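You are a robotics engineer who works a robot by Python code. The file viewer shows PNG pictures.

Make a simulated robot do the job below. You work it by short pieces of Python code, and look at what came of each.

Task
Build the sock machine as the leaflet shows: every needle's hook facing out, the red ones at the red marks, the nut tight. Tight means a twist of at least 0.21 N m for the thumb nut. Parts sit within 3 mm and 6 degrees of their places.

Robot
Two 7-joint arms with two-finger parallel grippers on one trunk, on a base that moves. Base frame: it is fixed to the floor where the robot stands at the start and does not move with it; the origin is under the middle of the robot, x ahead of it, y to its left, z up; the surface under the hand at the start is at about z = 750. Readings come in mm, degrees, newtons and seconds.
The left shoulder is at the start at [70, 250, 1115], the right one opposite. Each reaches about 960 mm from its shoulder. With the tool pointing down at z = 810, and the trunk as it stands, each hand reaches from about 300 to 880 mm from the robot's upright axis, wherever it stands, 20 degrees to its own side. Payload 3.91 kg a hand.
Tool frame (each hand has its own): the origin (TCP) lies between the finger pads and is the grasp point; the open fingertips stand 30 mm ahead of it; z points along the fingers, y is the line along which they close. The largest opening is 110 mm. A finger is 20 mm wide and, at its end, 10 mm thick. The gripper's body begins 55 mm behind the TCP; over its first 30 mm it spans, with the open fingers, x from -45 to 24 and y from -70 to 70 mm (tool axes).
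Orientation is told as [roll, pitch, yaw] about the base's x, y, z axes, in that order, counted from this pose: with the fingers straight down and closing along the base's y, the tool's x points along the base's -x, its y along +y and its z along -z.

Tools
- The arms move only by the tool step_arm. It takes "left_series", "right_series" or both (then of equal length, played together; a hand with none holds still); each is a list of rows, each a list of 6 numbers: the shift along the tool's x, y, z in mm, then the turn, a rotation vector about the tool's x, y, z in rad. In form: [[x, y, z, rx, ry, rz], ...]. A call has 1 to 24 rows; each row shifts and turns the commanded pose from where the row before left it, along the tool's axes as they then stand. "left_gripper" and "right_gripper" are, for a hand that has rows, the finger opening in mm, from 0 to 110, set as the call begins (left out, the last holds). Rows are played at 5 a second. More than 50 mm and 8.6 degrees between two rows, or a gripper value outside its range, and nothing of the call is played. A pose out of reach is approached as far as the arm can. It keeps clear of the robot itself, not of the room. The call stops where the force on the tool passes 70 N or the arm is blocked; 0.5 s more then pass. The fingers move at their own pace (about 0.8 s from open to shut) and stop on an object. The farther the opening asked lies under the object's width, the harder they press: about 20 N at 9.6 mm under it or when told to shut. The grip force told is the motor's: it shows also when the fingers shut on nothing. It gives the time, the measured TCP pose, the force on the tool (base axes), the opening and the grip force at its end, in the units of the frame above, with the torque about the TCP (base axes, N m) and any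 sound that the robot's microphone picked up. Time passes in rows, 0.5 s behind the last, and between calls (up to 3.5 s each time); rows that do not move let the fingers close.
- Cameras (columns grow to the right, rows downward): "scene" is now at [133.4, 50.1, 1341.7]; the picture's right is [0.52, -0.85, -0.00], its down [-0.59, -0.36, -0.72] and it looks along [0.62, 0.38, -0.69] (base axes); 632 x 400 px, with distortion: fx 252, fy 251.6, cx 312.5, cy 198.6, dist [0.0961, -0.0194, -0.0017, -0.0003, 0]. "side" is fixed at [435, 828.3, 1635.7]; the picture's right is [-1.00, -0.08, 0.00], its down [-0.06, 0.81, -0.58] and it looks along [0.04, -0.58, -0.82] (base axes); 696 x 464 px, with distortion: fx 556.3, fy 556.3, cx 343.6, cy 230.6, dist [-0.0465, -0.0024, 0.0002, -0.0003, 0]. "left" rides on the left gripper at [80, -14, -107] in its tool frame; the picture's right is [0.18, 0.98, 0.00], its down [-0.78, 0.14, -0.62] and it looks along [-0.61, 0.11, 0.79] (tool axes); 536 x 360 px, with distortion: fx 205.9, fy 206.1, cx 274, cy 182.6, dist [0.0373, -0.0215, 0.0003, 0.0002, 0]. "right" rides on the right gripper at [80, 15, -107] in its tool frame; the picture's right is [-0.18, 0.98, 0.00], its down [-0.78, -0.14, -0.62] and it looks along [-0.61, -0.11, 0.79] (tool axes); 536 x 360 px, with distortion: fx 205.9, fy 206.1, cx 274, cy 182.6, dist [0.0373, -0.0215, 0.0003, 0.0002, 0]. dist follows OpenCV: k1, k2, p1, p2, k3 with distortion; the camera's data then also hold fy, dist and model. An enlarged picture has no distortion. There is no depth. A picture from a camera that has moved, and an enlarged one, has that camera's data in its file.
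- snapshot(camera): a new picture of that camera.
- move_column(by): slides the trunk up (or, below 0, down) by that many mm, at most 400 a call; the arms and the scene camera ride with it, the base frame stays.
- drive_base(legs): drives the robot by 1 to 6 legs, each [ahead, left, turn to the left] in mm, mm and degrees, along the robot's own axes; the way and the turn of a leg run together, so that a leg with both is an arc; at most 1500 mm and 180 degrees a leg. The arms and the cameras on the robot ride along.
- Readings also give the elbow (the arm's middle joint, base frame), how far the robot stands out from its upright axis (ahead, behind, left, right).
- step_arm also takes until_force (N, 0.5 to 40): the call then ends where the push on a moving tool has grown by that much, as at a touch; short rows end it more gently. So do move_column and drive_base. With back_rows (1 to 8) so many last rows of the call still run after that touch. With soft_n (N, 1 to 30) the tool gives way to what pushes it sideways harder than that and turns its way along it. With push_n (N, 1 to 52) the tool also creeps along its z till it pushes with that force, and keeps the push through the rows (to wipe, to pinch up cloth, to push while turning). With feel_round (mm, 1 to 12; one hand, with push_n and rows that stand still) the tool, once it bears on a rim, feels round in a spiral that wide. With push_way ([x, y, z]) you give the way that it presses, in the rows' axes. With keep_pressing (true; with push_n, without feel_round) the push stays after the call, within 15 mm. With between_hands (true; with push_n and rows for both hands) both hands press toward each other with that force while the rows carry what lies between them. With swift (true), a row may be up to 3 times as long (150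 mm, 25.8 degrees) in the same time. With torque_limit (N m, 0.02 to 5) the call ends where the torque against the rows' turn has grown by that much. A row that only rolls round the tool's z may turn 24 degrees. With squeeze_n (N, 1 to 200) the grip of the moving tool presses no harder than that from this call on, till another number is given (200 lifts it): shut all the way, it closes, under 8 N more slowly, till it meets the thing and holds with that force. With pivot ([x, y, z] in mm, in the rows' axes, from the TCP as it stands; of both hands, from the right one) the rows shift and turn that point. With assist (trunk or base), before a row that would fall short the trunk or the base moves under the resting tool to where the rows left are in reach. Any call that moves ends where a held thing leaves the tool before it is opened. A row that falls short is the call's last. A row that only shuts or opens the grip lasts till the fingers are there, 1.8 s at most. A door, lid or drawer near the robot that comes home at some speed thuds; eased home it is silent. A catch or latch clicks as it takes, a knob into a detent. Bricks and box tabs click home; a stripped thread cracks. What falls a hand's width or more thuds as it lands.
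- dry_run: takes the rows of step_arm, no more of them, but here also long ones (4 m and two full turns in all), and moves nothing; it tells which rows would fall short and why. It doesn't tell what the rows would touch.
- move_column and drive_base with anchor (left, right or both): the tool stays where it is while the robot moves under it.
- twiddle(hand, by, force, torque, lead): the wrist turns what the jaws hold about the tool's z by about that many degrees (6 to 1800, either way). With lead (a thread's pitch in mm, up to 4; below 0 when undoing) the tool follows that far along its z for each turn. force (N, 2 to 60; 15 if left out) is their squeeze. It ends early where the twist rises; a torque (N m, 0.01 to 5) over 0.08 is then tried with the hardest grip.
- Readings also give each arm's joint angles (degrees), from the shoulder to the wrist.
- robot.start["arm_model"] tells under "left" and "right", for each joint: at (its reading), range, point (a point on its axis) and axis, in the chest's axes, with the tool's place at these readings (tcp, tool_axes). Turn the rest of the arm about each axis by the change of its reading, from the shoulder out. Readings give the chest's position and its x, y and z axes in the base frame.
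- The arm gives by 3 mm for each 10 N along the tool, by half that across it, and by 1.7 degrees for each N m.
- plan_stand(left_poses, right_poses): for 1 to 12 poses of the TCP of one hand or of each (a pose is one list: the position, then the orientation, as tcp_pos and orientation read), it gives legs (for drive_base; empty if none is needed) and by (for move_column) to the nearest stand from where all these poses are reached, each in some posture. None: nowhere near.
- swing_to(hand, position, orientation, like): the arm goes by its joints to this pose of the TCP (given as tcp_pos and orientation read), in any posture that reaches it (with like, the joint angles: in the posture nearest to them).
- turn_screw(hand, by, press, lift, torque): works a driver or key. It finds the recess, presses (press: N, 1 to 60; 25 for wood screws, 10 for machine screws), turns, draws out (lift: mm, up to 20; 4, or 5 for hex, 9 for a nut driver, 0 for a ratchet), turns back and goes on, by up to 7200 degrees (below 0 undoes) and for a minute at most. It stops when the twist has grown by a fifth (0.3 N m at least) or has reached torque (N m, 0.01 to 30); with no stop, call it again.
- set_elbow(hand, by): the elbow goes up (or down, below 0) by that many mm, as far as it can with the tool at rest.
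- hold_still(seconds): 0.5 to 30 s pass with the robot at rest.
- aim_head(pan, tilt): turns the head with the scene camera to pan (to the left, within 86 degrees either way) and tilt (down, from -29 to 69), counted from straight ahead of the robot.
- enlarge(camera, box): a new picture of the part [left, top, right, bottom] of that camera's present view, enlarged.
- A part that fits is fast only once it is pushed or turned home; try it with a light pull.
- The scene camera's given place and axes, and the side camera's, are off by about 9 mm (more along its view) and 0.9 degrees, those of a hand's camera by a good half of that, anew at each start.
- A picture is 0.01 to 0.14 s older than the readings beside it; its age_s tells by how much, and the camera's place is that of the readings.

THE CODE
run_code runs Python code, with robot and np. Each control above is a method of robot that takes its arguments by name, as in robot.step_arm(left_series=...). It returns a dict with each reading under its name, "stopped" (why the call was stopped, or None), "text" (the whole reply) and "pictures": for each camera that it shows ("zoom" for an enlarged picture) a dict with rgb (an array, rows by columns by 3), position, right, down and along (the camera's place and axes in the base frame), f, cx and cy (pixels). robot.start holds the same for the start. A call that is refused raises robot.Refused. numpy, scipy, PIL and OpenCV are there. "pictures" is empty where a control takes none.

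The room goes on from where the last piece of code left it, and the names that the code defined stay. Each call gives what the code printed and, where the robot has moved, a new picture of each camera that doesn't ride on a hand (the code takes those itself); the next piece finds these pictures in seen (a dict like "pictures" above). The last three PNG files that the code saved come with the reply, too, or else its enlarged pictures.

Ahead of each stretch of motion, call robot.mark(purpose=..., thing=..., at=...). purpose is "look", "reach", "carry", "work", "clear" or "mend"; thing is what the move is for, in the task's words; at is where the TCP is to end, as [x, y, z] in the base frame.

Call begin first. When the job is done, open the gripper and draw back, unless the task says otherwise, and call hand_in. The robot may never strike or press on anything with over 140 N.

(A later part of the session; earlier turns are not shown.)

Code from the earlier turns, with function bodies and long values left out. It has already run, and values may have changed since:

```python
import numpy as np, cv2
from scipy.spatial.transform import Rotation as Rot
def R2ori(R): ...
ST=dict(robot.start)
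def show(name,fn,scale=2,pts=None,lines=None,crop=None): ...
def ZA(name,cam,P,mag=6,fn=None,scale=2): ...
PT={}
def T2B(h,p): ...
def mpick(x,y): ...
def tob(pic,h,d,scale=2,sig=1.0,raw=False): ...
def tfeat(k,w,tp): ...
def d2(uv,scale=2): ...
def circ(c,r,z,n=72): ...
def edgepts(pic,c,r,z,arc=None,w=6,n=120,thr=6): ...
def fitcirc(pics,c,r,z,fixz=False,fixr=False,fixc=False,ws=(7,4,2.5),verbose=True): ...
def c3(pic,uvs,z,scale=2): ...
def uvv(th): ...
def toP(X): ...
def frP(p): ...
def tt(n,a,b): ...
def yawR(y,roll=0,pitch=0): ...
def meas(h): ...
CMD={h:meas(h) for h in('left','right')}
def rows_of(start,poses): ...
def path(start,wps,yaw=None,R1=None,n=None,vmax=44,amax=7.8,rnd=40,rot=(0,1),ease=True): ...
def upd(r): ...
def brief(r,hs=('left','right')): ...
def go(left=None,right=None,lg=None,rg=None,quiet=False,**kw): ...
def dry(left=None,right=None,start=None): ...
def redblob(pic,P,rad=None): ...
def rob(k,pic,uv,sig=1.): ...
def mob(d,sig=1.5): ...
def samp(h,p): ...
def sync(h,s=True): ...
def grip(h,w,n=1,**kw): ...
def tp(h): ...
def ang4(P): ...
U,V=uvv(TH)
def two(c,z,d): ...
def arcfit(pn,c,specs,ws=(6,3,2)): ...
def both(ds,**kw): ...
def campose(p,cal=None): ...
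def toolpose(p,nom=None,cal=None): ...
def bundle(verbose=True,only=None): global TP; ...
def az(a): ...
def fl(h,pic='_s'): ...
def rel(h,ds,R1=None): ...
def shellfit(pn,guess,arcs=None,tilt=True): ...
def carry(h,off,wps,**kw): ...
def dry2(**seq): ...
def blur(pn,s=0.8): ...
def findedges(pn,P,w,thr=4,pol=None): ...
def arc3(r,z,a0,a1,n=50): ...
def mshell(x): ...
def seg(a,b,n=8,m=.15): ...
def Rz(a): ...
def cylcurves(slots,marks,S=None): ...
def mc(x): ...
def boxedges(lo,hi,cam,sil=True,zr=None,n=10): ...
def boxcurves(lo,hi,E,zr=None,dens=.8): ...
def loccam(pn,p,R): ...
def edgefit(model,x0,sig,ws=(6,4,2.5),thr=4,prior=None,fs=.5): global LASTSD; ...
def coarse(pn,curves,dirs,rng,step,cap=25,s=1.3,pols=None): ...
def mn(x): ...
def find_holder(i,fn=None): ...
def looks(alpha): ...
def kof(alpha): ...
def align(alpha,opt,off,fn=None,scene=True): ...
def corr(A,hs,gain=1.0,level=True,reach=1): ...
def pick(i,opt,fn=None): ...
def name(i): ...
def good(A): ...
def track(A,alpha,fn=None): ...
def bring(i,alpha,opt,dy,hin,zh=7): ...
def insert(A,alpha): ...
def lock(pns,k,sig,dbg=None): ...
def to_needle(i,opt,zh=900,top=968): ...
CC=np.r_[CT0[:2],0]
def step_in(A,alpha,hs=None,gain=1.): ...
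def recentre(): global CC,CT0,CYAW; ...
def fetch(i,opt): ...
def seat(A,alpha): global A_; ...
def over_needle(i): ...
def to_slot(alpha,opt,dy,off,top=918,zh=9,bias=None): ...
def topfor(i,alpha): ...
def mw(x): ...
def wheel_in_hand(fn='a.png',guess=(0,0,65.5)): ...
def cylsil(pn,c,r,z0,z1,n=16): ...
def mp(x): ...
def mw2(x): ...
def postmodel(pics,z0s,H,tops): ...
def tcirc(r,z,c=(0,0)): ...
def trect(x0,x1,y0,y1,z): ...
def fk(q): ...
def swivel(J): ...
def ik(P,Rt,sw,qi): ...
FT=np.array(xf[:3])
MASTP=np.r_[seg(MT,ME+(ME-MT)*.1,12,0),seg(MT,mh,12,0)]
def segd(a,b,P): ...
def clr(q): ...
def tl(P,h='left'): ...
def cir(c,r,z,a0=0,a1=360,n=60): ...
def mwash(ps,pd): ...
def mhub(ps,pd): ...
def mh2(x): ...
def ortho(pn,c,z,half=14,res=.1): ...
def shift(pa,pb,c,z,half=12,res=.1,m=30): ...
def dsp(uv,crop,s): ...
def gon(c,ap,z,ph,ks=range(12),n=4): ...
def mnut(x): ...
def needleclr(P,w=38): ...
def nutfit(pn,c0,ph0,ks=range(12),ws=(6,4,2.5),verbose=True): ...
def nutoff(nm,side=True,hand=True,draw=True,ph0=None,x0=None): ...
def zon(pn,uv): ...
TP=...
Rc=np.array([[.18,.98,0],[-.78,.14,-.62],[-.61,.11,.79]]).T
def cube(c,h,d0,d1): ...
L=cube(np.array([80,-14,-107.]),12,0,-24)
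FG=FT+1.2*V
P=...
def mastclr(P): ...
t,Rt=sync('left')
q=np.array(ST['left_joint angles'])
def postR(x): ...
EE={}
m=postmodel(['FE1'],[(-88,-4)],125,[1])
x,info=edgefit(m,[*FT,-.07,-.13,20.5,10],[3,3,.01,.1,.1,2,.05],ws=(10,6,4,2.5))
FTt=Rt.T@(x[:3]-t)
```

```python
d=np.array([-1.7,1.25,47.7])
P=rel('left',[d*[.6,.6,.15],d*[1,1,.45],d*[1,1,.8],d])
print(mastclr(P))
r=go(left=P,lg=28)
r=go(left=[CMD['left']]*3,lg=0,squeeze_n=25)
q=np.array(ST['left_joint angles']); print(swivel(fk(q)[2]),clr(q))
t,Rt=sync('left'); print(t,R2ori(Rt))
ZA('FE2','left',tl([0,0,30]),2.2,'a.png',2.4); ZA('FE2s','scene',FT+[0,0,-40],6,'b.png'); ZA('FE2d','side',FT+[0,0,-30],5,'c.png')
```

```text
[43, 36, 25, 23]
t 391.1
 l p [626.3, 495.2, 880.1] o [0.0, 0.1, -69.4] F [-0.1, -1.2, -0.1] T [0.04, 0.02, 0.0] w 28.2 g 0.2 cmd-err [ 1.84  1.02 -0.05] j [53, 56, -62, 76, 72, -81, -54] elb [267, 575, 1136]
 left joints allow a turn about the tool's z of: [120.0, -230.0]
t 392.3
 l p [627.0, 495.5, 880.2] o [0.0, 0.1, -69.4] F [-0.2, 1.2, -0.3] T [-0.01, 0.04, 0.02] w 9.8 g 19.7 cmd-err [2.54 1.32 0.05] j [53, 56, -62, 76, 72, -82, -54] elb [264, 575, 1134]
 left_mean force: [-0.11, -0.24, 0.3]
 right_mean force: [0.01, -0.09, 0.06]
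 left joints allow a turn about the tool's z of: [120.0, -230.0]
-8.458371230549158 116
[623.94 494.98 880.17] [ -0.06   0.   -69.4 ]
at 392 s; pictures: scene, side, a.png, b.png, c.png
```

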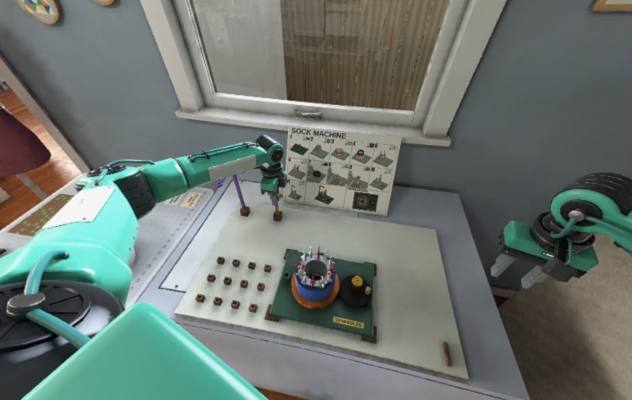

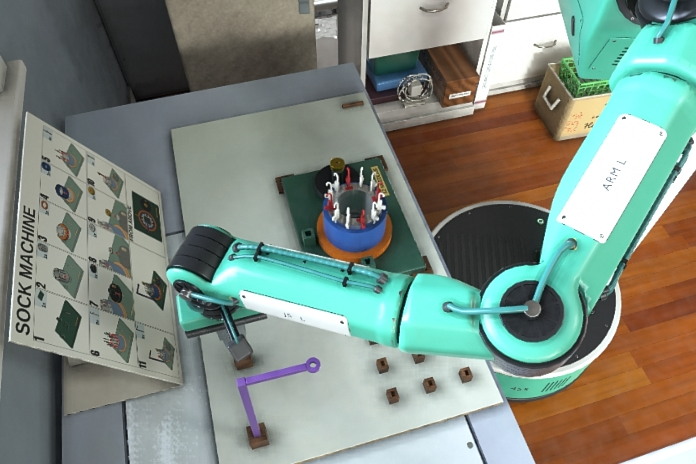

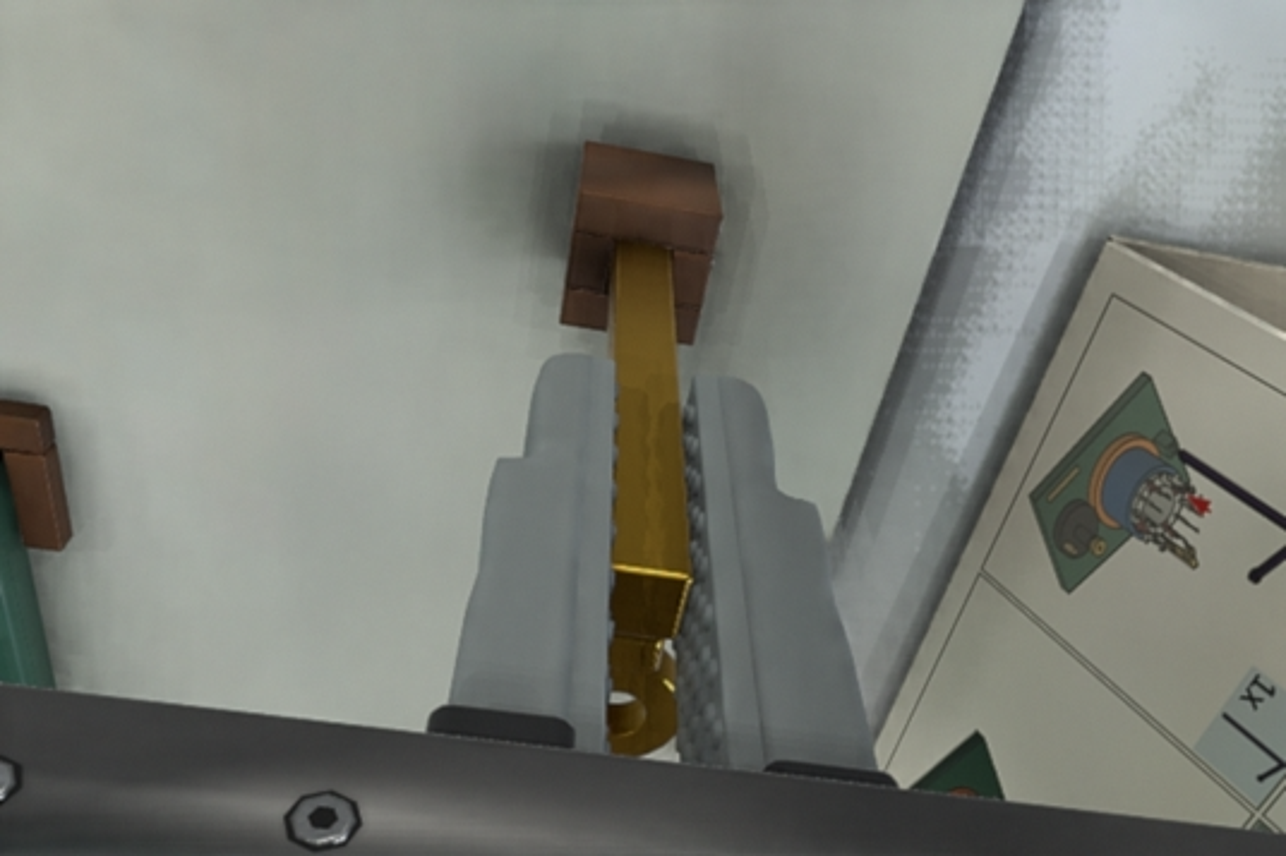

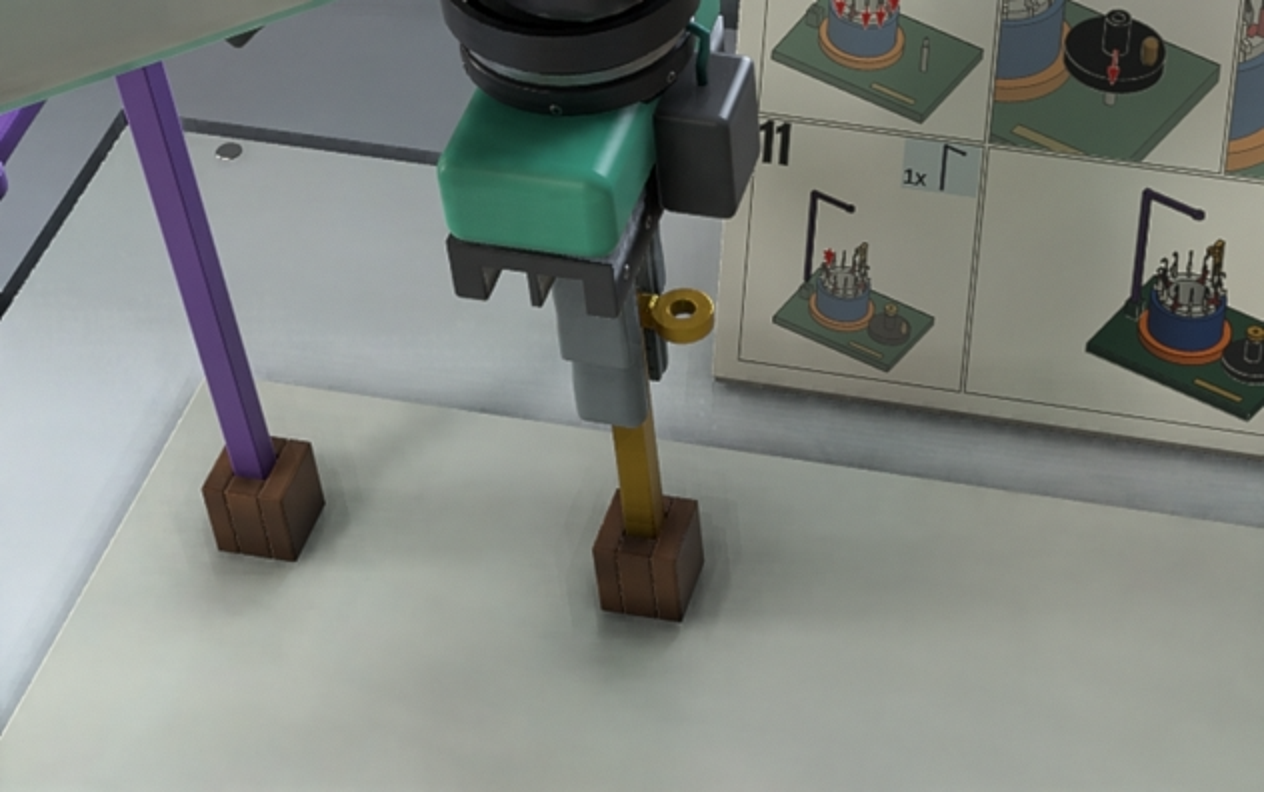

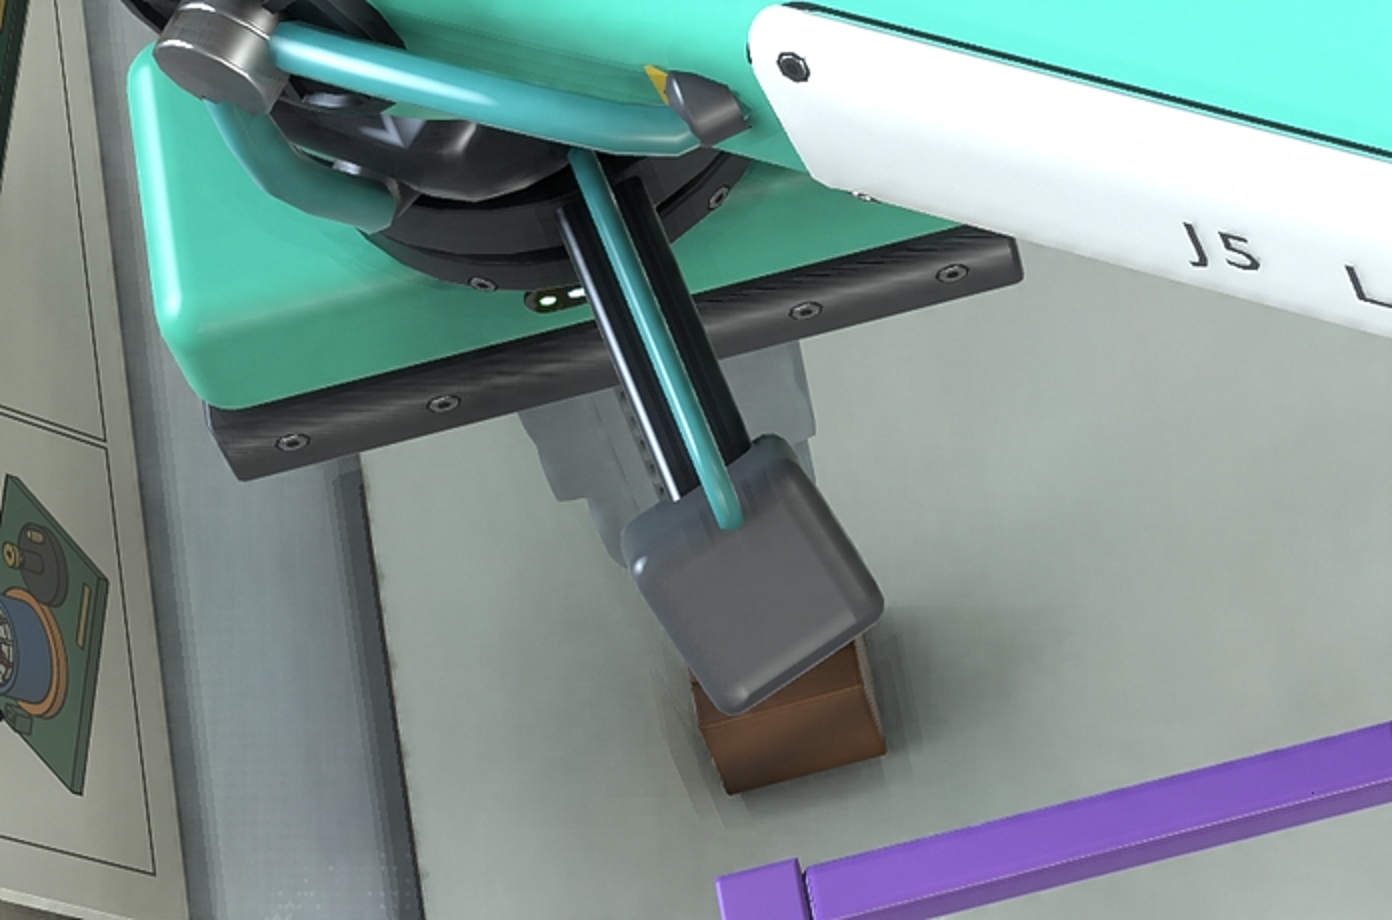

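```python
print([k for k in PT]); 
SA=np.array([543.4,261.4,806.8]); SB=np.array([432.0,312.2,806.8])
t,Rt=CMD['left']; FO=np.array([-1.2,0,119.0])
P0=[(t+[0,0,z],Rt) for z in (5,16,30)]
Rg=yawR(-159.6); tg=SA+[0,0,9]-Rg@FO
P=P0+path(P0[-1],[t+[0,0,70],[tg[0]+6,tg[1]+7,950],tg],R1=Rg,rnd=[25,10],rot=(.1,.92),vmax=40)
print(len(P),dry2(left=P),mastclr(P),tg)
robot.mark(purpose='carry',thing='brass yarn feeder',at=[544,262,898])
r=go(left=P+[P[-1]]*3)
t,Rt=sync('left'); print(t,R2ori(Rt))
ZA('FA1','left',tl([0,0,110]),4,'a.png',2.4); ZA('FA1s','scene',SA+[0,0,50],8,'b.png'); ZA('FA1d','side',SA+[0,0,30],8,'c.png')
```

```text
['bFL', 'bFR', 'bNL', 'bNR', 'lBL', 'lBR', 'lTL', 'lTR', 'nut', 'ptip', 'sA', 'sB', 'feye', 'hub', 'mF', 'mL', 'mN', 'mR', 'meye', 'wash', 'oFL', 'oFR', 'oNL', 'oNR', 'cF', 'cL', 'cN']
18 every row is in reach [23, 28, 38, 48, 68, 80, 92, 105, 119, 135, 154, 175, 196, 210, 226, 243, 260, 265] [544.52 261.82 934.8 ]
t 397.2
 l p [545.5, 261.9, 934.3] o [-0.1, -0.2, -159.5] F [0.7, 0.1, -1.6] T [0.02, -0.02, 0.02] w 9.8 g 20.5 cmd-err [ 0.98  0.08 -0.5 ] j [58, 50, -70, 107, 70, -90, -107] elb [301, 546, 1128]
 left_mean force: [0.01, -0.13, -1.28]
 right_mean force: [0.26, 0.03, 0.14]
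 left joints allow a turn about the tool's z of: [60.0, -290.0]
[545.81 261.42 934.1 ] [   0.08   -0.21 -159.53]
at 397 s; pictures: scene, side, a.png, b.png, c.png
```

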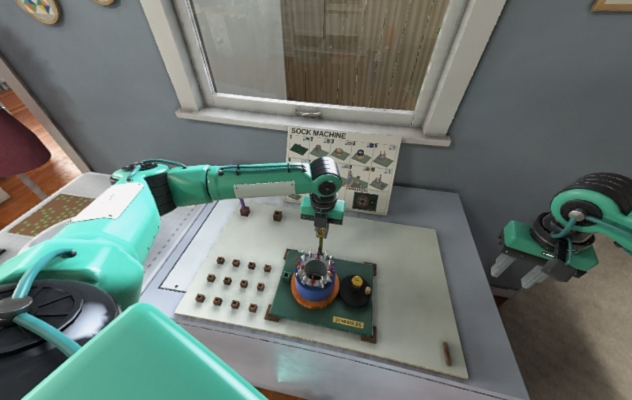

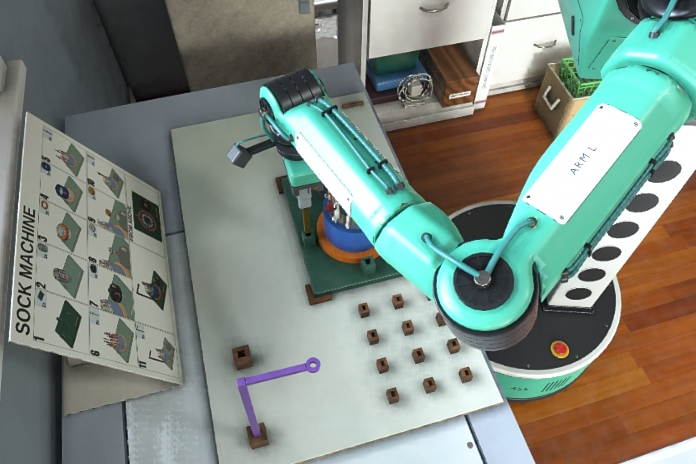

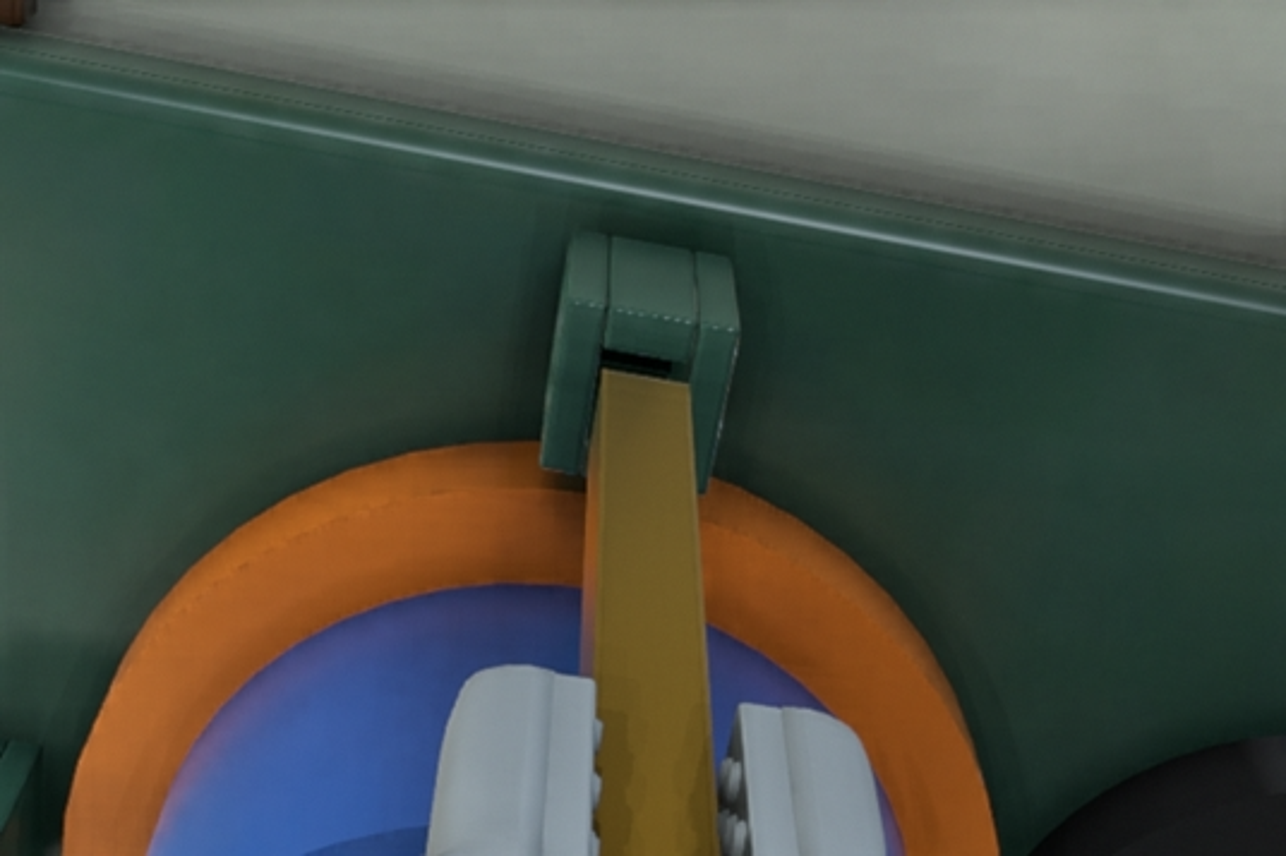

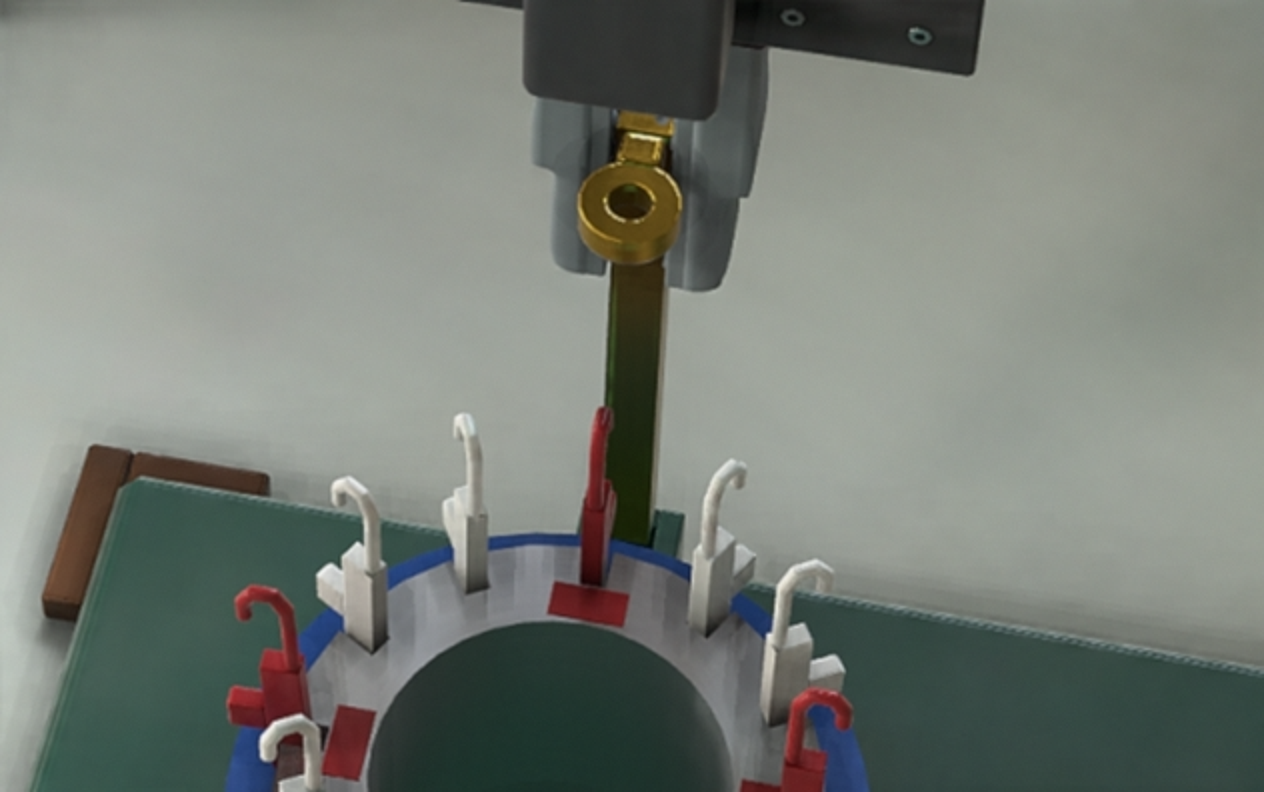

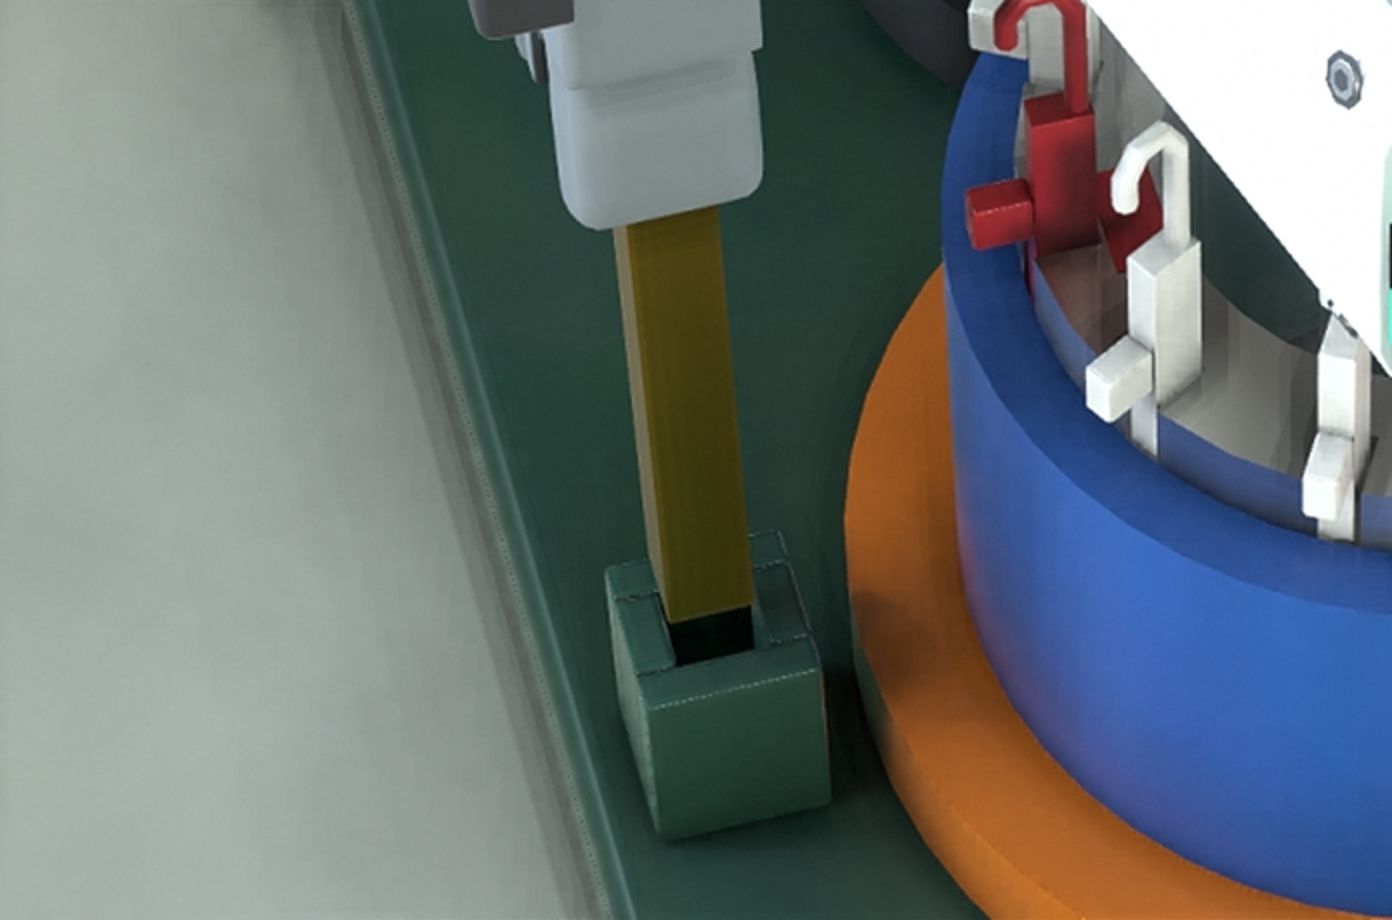

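```python
def sq(c,h,z,sides,yaw=20.4,n=6,m=.15):
    u,v=az(yaw),az(yaw+90); c=np.array([c[0],c[1],z]); D={'+u':(u,v),'-u':(-u,v),'+v':(v,u),'-v':(-v,u)}
    return [seg(c+h*D[s][0]-h*D[s][1],c+h*D[s][0]+h*D[s][1],n,m) for s in sides]
def pegcurves(pn,p,R,zr,a=5,bottom=True):
    key=(pn,)
    if key not in EE: EE[key]=boxedges([-a,-a,0],[a,a,300],loccam(pn,p,R),False)
    E=EE[key]; out=[]
    for e in E:
        if e[0]==2: out.append(p+boxcurves([-a,-a,0],[a,a,300],[e],zr)[0]@R.T)
        elif e[2]==0 and bottom: out.append(p+boxcurves([-a,-a,0],[a,a,300],[e])[0]@R.T)
    return out
def fitA(nm,p0,S0,draw=True,ws=(10,6,4,2.5)):
    global EE; EE={}
    def m(x):
        p=np.array(x[:3]); R=postR(x); S=np.array(x[6:9]); hi,ho=x[9],x[10]; dh=np.array(x[11:14]); out=[]
        out+=[(nm+'d',c) for c in pegcurves(nm+'d',p,R,(3,70))]
        out+=[(nm+'d',c) for c in sq(S,hi,S[2],['+v'])+sq(S,ho,S[2],['+u','-u','+v'])+sq(S,ho,S[2]-28,['+v'])]
        out+=[(nm+'d',c[3:]) for c in sq(S,hi,S[2],['+u','-u'],n=8,m=.05)]
        out+=[(nm,c+dh) for c in pegcurves(nm,p,R,(3,70))]
        out+=[(nm,c+dh) for c in sq(S,hi,S[2],['+u'])+sq(S,ho,S[2],['+u','+v','-v'])]
        out+=[(nm+'s',c) for c in pegcurves(nm+'s',p,R,(50,80),bottom=False)]
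        return out
    x,info=edgefit(m,[*p0,0,0,20.4,*S0,5.4,10.3,0,0,0],[4,4,4,1.5,1.5,1.5,2,2,.5,.5,.5,3,3,1.5],ws=ws,thr=2.5)
    print('foot',x[:3],'tilt/yaw',x[3:6],'socket',x[6:11],'dh',x[11:]); print(LASTSD); print(info)
    d=x[6:9]-x[:3]; print('socket-foot u,v,z',round(d@U,2),round(d@V,2),round(d[2],2))
    if draw:
        for sfx,fn,s in (('','a.png',2.4),('d','b.png',2)): show(nm+sfx,fn,s,lines=[c for p,c in m(x) if p==nm+sfx])
    return x
ZA('FA1','left',tl([0,0,100]),6); ZA('FA1d','side',SA+[0,0,30],9)
p0=t+Rt@FO; xa=fitA('FA1',p0,SA)
```

```text
foot [544.17 261.63 814.14] tilt/yaw [-0.04  0.17 20.32] socket [543.35 261.71 807.05   5.61  10.14] dh [-1.09 -1.3   1.3 ]
[0.05 0.12 0.21 0.09 0.07 0.28 0.06 0.14 0.23 0.07 0.06 0.28 0.18 0.93]
[(7, 0.0), (7, 0.1), (14, 0.1), (13, 0.1), (14, 0.0), (6, 0.5), (5, 0.3), (6, 0.5), (5, 0.1), (6, 0.5), (5, 1.3), (5, 0.3), (7, 0.0), (7, 0.1), (11, 0.1), (14, 0.1), (13, 0.2), (6, 0.1), (6, 0.3), (6, 1.4), (4, 0.9), (14, 0.1), (14, 0.1), (1, 1.1)]
socket-foot u,v,z -0.74 0.36 -7.09
at 397 s; pictures: a.png, b.png
```

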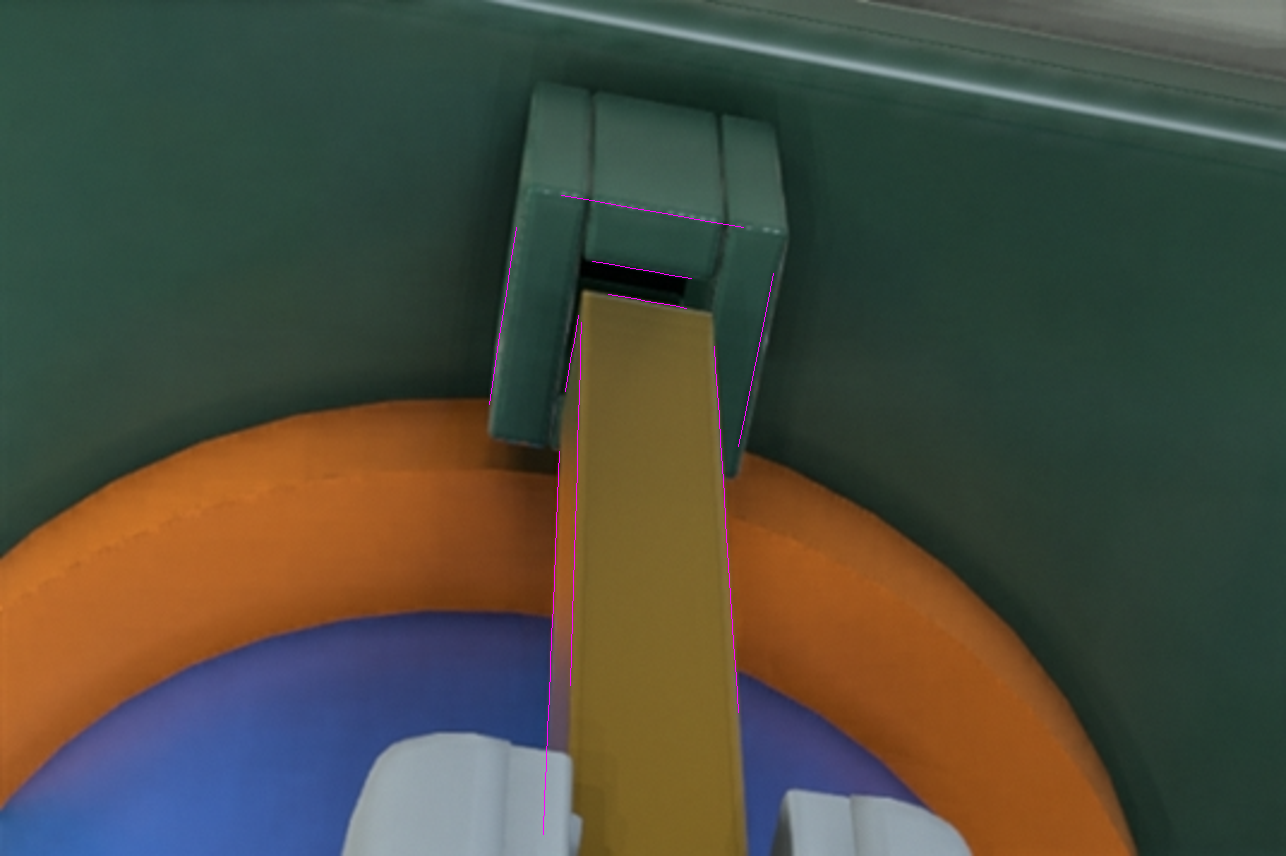

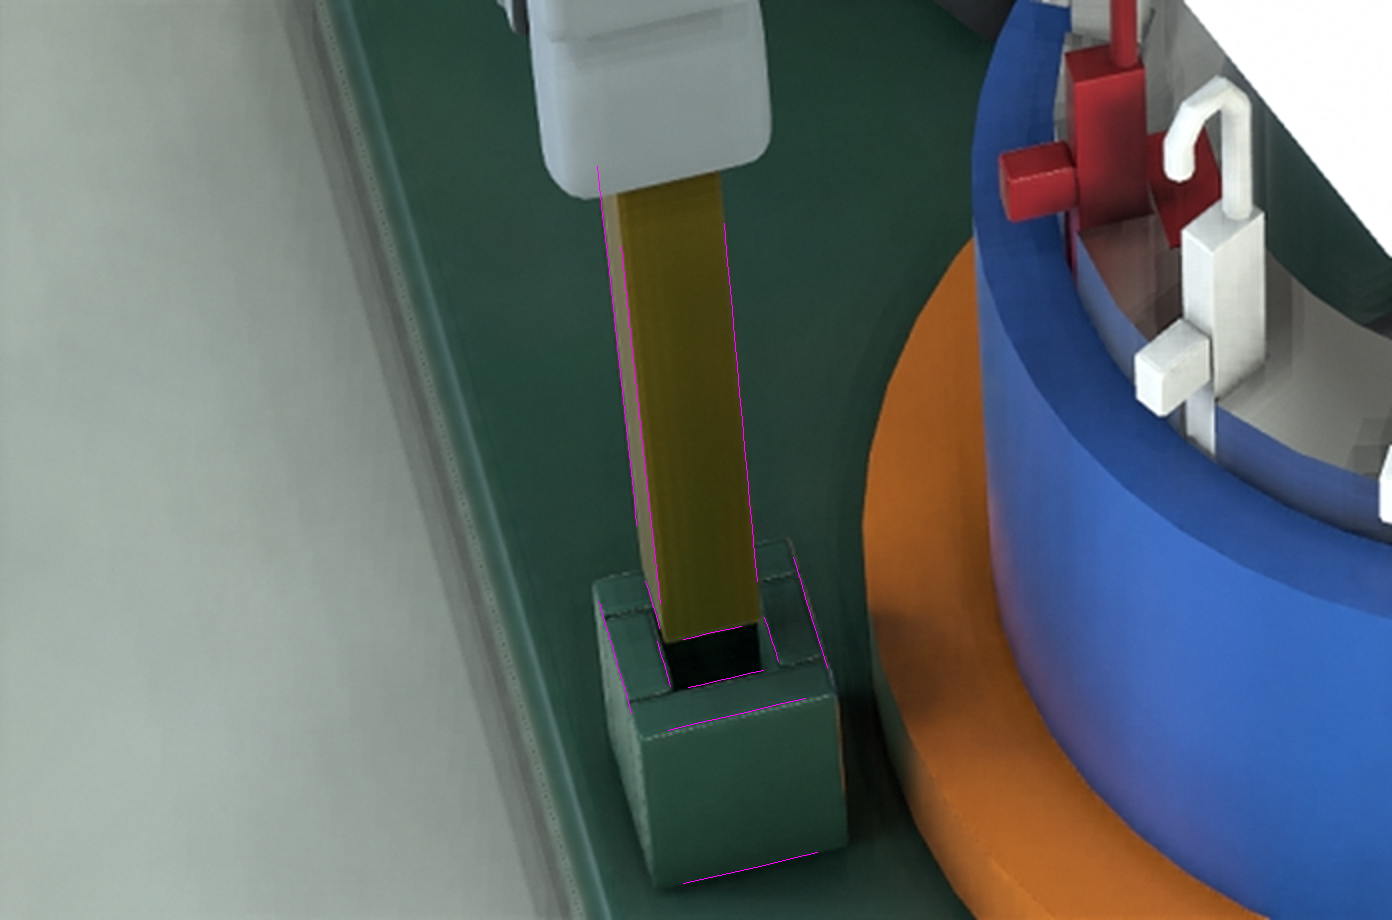

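```python
t,Rt=CMD['left']; d=-.74*U+.25*V+[0,0,-5.2]
r=go(left=[(t+d*[1,1,.6],Rt),(t+d,Rt),(t+d,Rt)])
t,Rt=sync('left')
ZA('FA2','left',tl([0,0,100]),6); ZA('FA2d','side',SA+[0,0,30],9); ZA('FA2s','scene',SA+[0,0,50],8)
xa=fitA('FA2',xa[:3]+d,xa[6:9])
```

```text
t 398.0
 l p [546.1, 262.0, 928.6] o [-0.1, 0.2, -159.5] F [-0.2, -0.1, -0.9] T [0.02, -0.02, -0.01] w 9.8 g 20.0 cmd-err [ 1.07  0.6  -0.3 ] j [58, 50, -70, 107, 69, -90, -106] elb [305, 546, 1129]
 left joints allow a turn about the tool's z of: [60.0, -290.0]
foot [544.38 261.37 809.32] tilt/yaw [ 0.2  -0.21 20.43] socket [543.26 261.54 807.26   5.32  10.35] dh [-0.28 -0.46  1.04]
[0.05 0.12 0.21 0.09 0.08 0.28 0.06 0.13 0.21 0.07 0.06 0.27 0.17 0.92]
[(7, 0.1), (7, 0.1), (14, 0.1), (13, 0.1), (14, 0.0), (5, 2.4), (6, 0.3), (5, 2.0), (6, 0.2), (6, 0.2), (5, 2.2), (5, 0.2), (7, 0.0), (7, 0.2), (11, 0.1), (14, 0.1), (13, 0.1), (6, 0.1), (6, 0.1), (6, 0.4), (6, 1.8), (14, 0.1), (14, 0.1), (1, 1.1)]
socket-foot u,v,z -0.99 0.55 -2.06
at 398 s; pictures: scene, side, a.png, b.png
```

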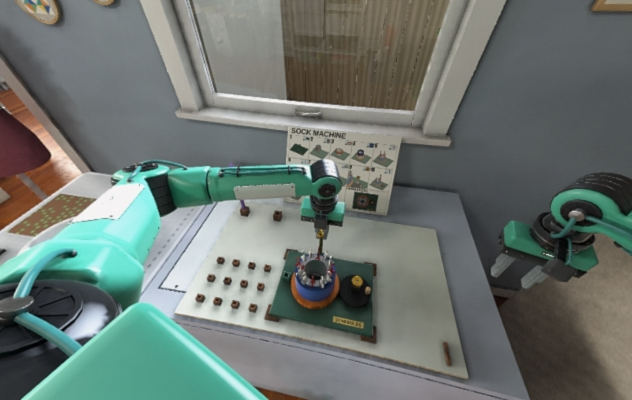

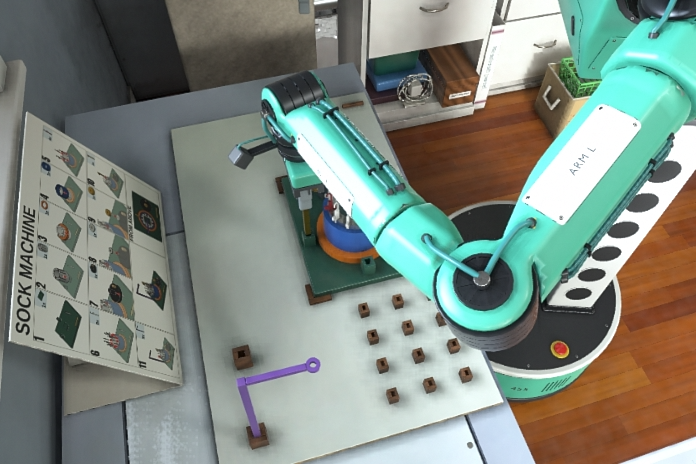

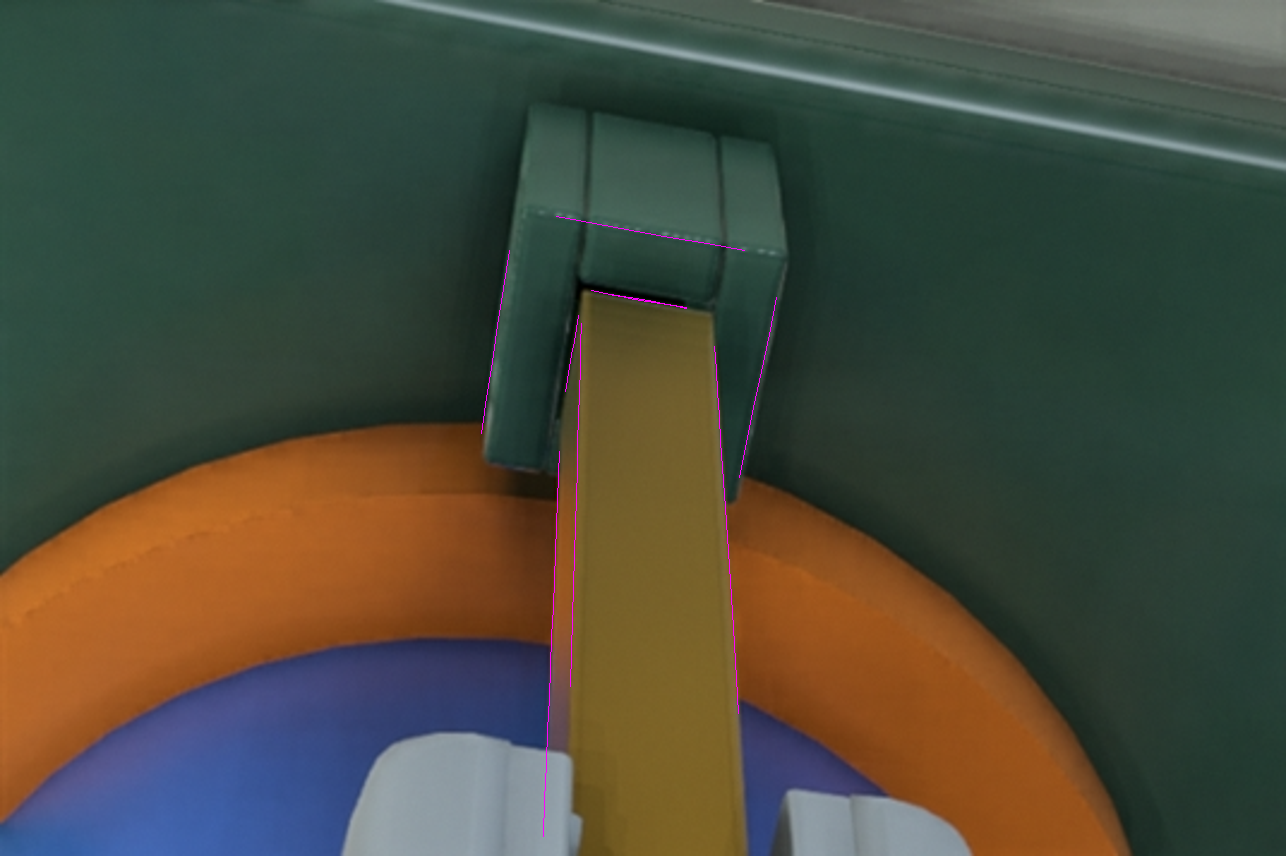

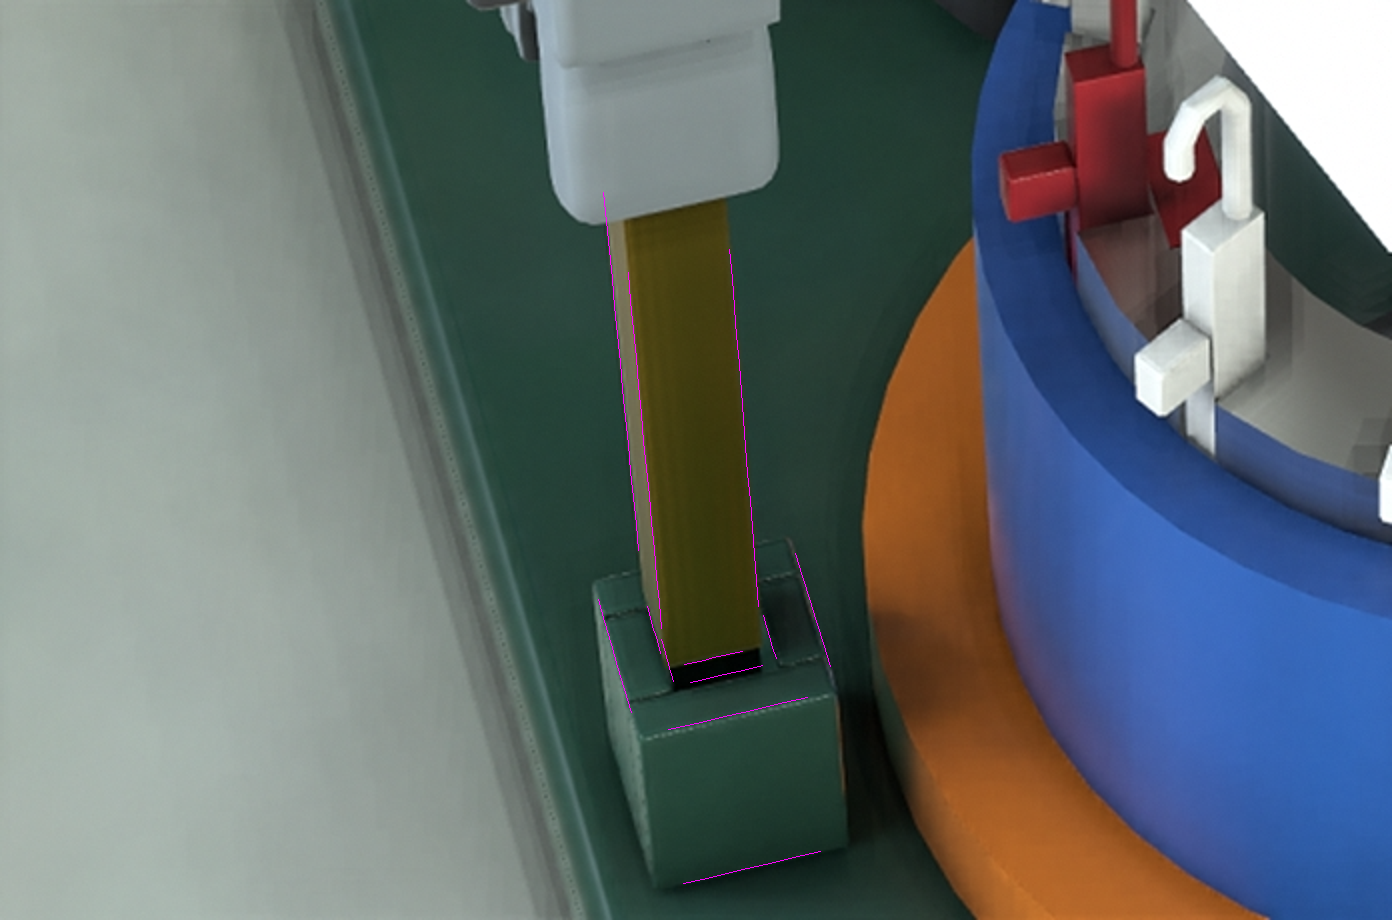

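```python
t,Rt=CMD['left']; d=-.93*U+.48*V
P=[(t+d+[0,0,-z],Rt) for z in (.3,.6,1.3,2.1,3,4,6,10,15,20,25,28,29.5,30.5,31.5,32.5,33.5)]
r=go(left=P,until_force=6)
t,Rt=sync('left')
ZA('FA3','left',tl([0,0,80]),3,'a.png',2.4); ZA('FA3d','side',SA+[0,0,30],7,'b.png'); ZA('FA3s','scene',SA+[0,0,60],8,'c.png')
```

```text
t 402.0 STOP stopped in row 17 (left hand): the force on the tool changed by as much as was asked; the commanded pose now lies on the row's line, as far along as the tool got
 l p [545.5, 261.5, 898.4] o [-0.1, 0.1, -159.5] F [-0.4, 0.3, -0.3] T [0.03, 0.03, 0.0] w 9.8 g 19.5 cmd-err [ 0.58 -0.1   3.22] j [56, 50, -73, 105, 67, -87, -107] elb [302, 543, 1119]
 left joints allow a turn about the tool's z of: [60.0, -300.0]
 stopped in row 17 (left hand): the force on the tool changed by as much as was asked; the commanded pose now lies on the row's line, as far along as the tool got
at 402 s; pictures: scene, side, a.png, b.png, c.png
```

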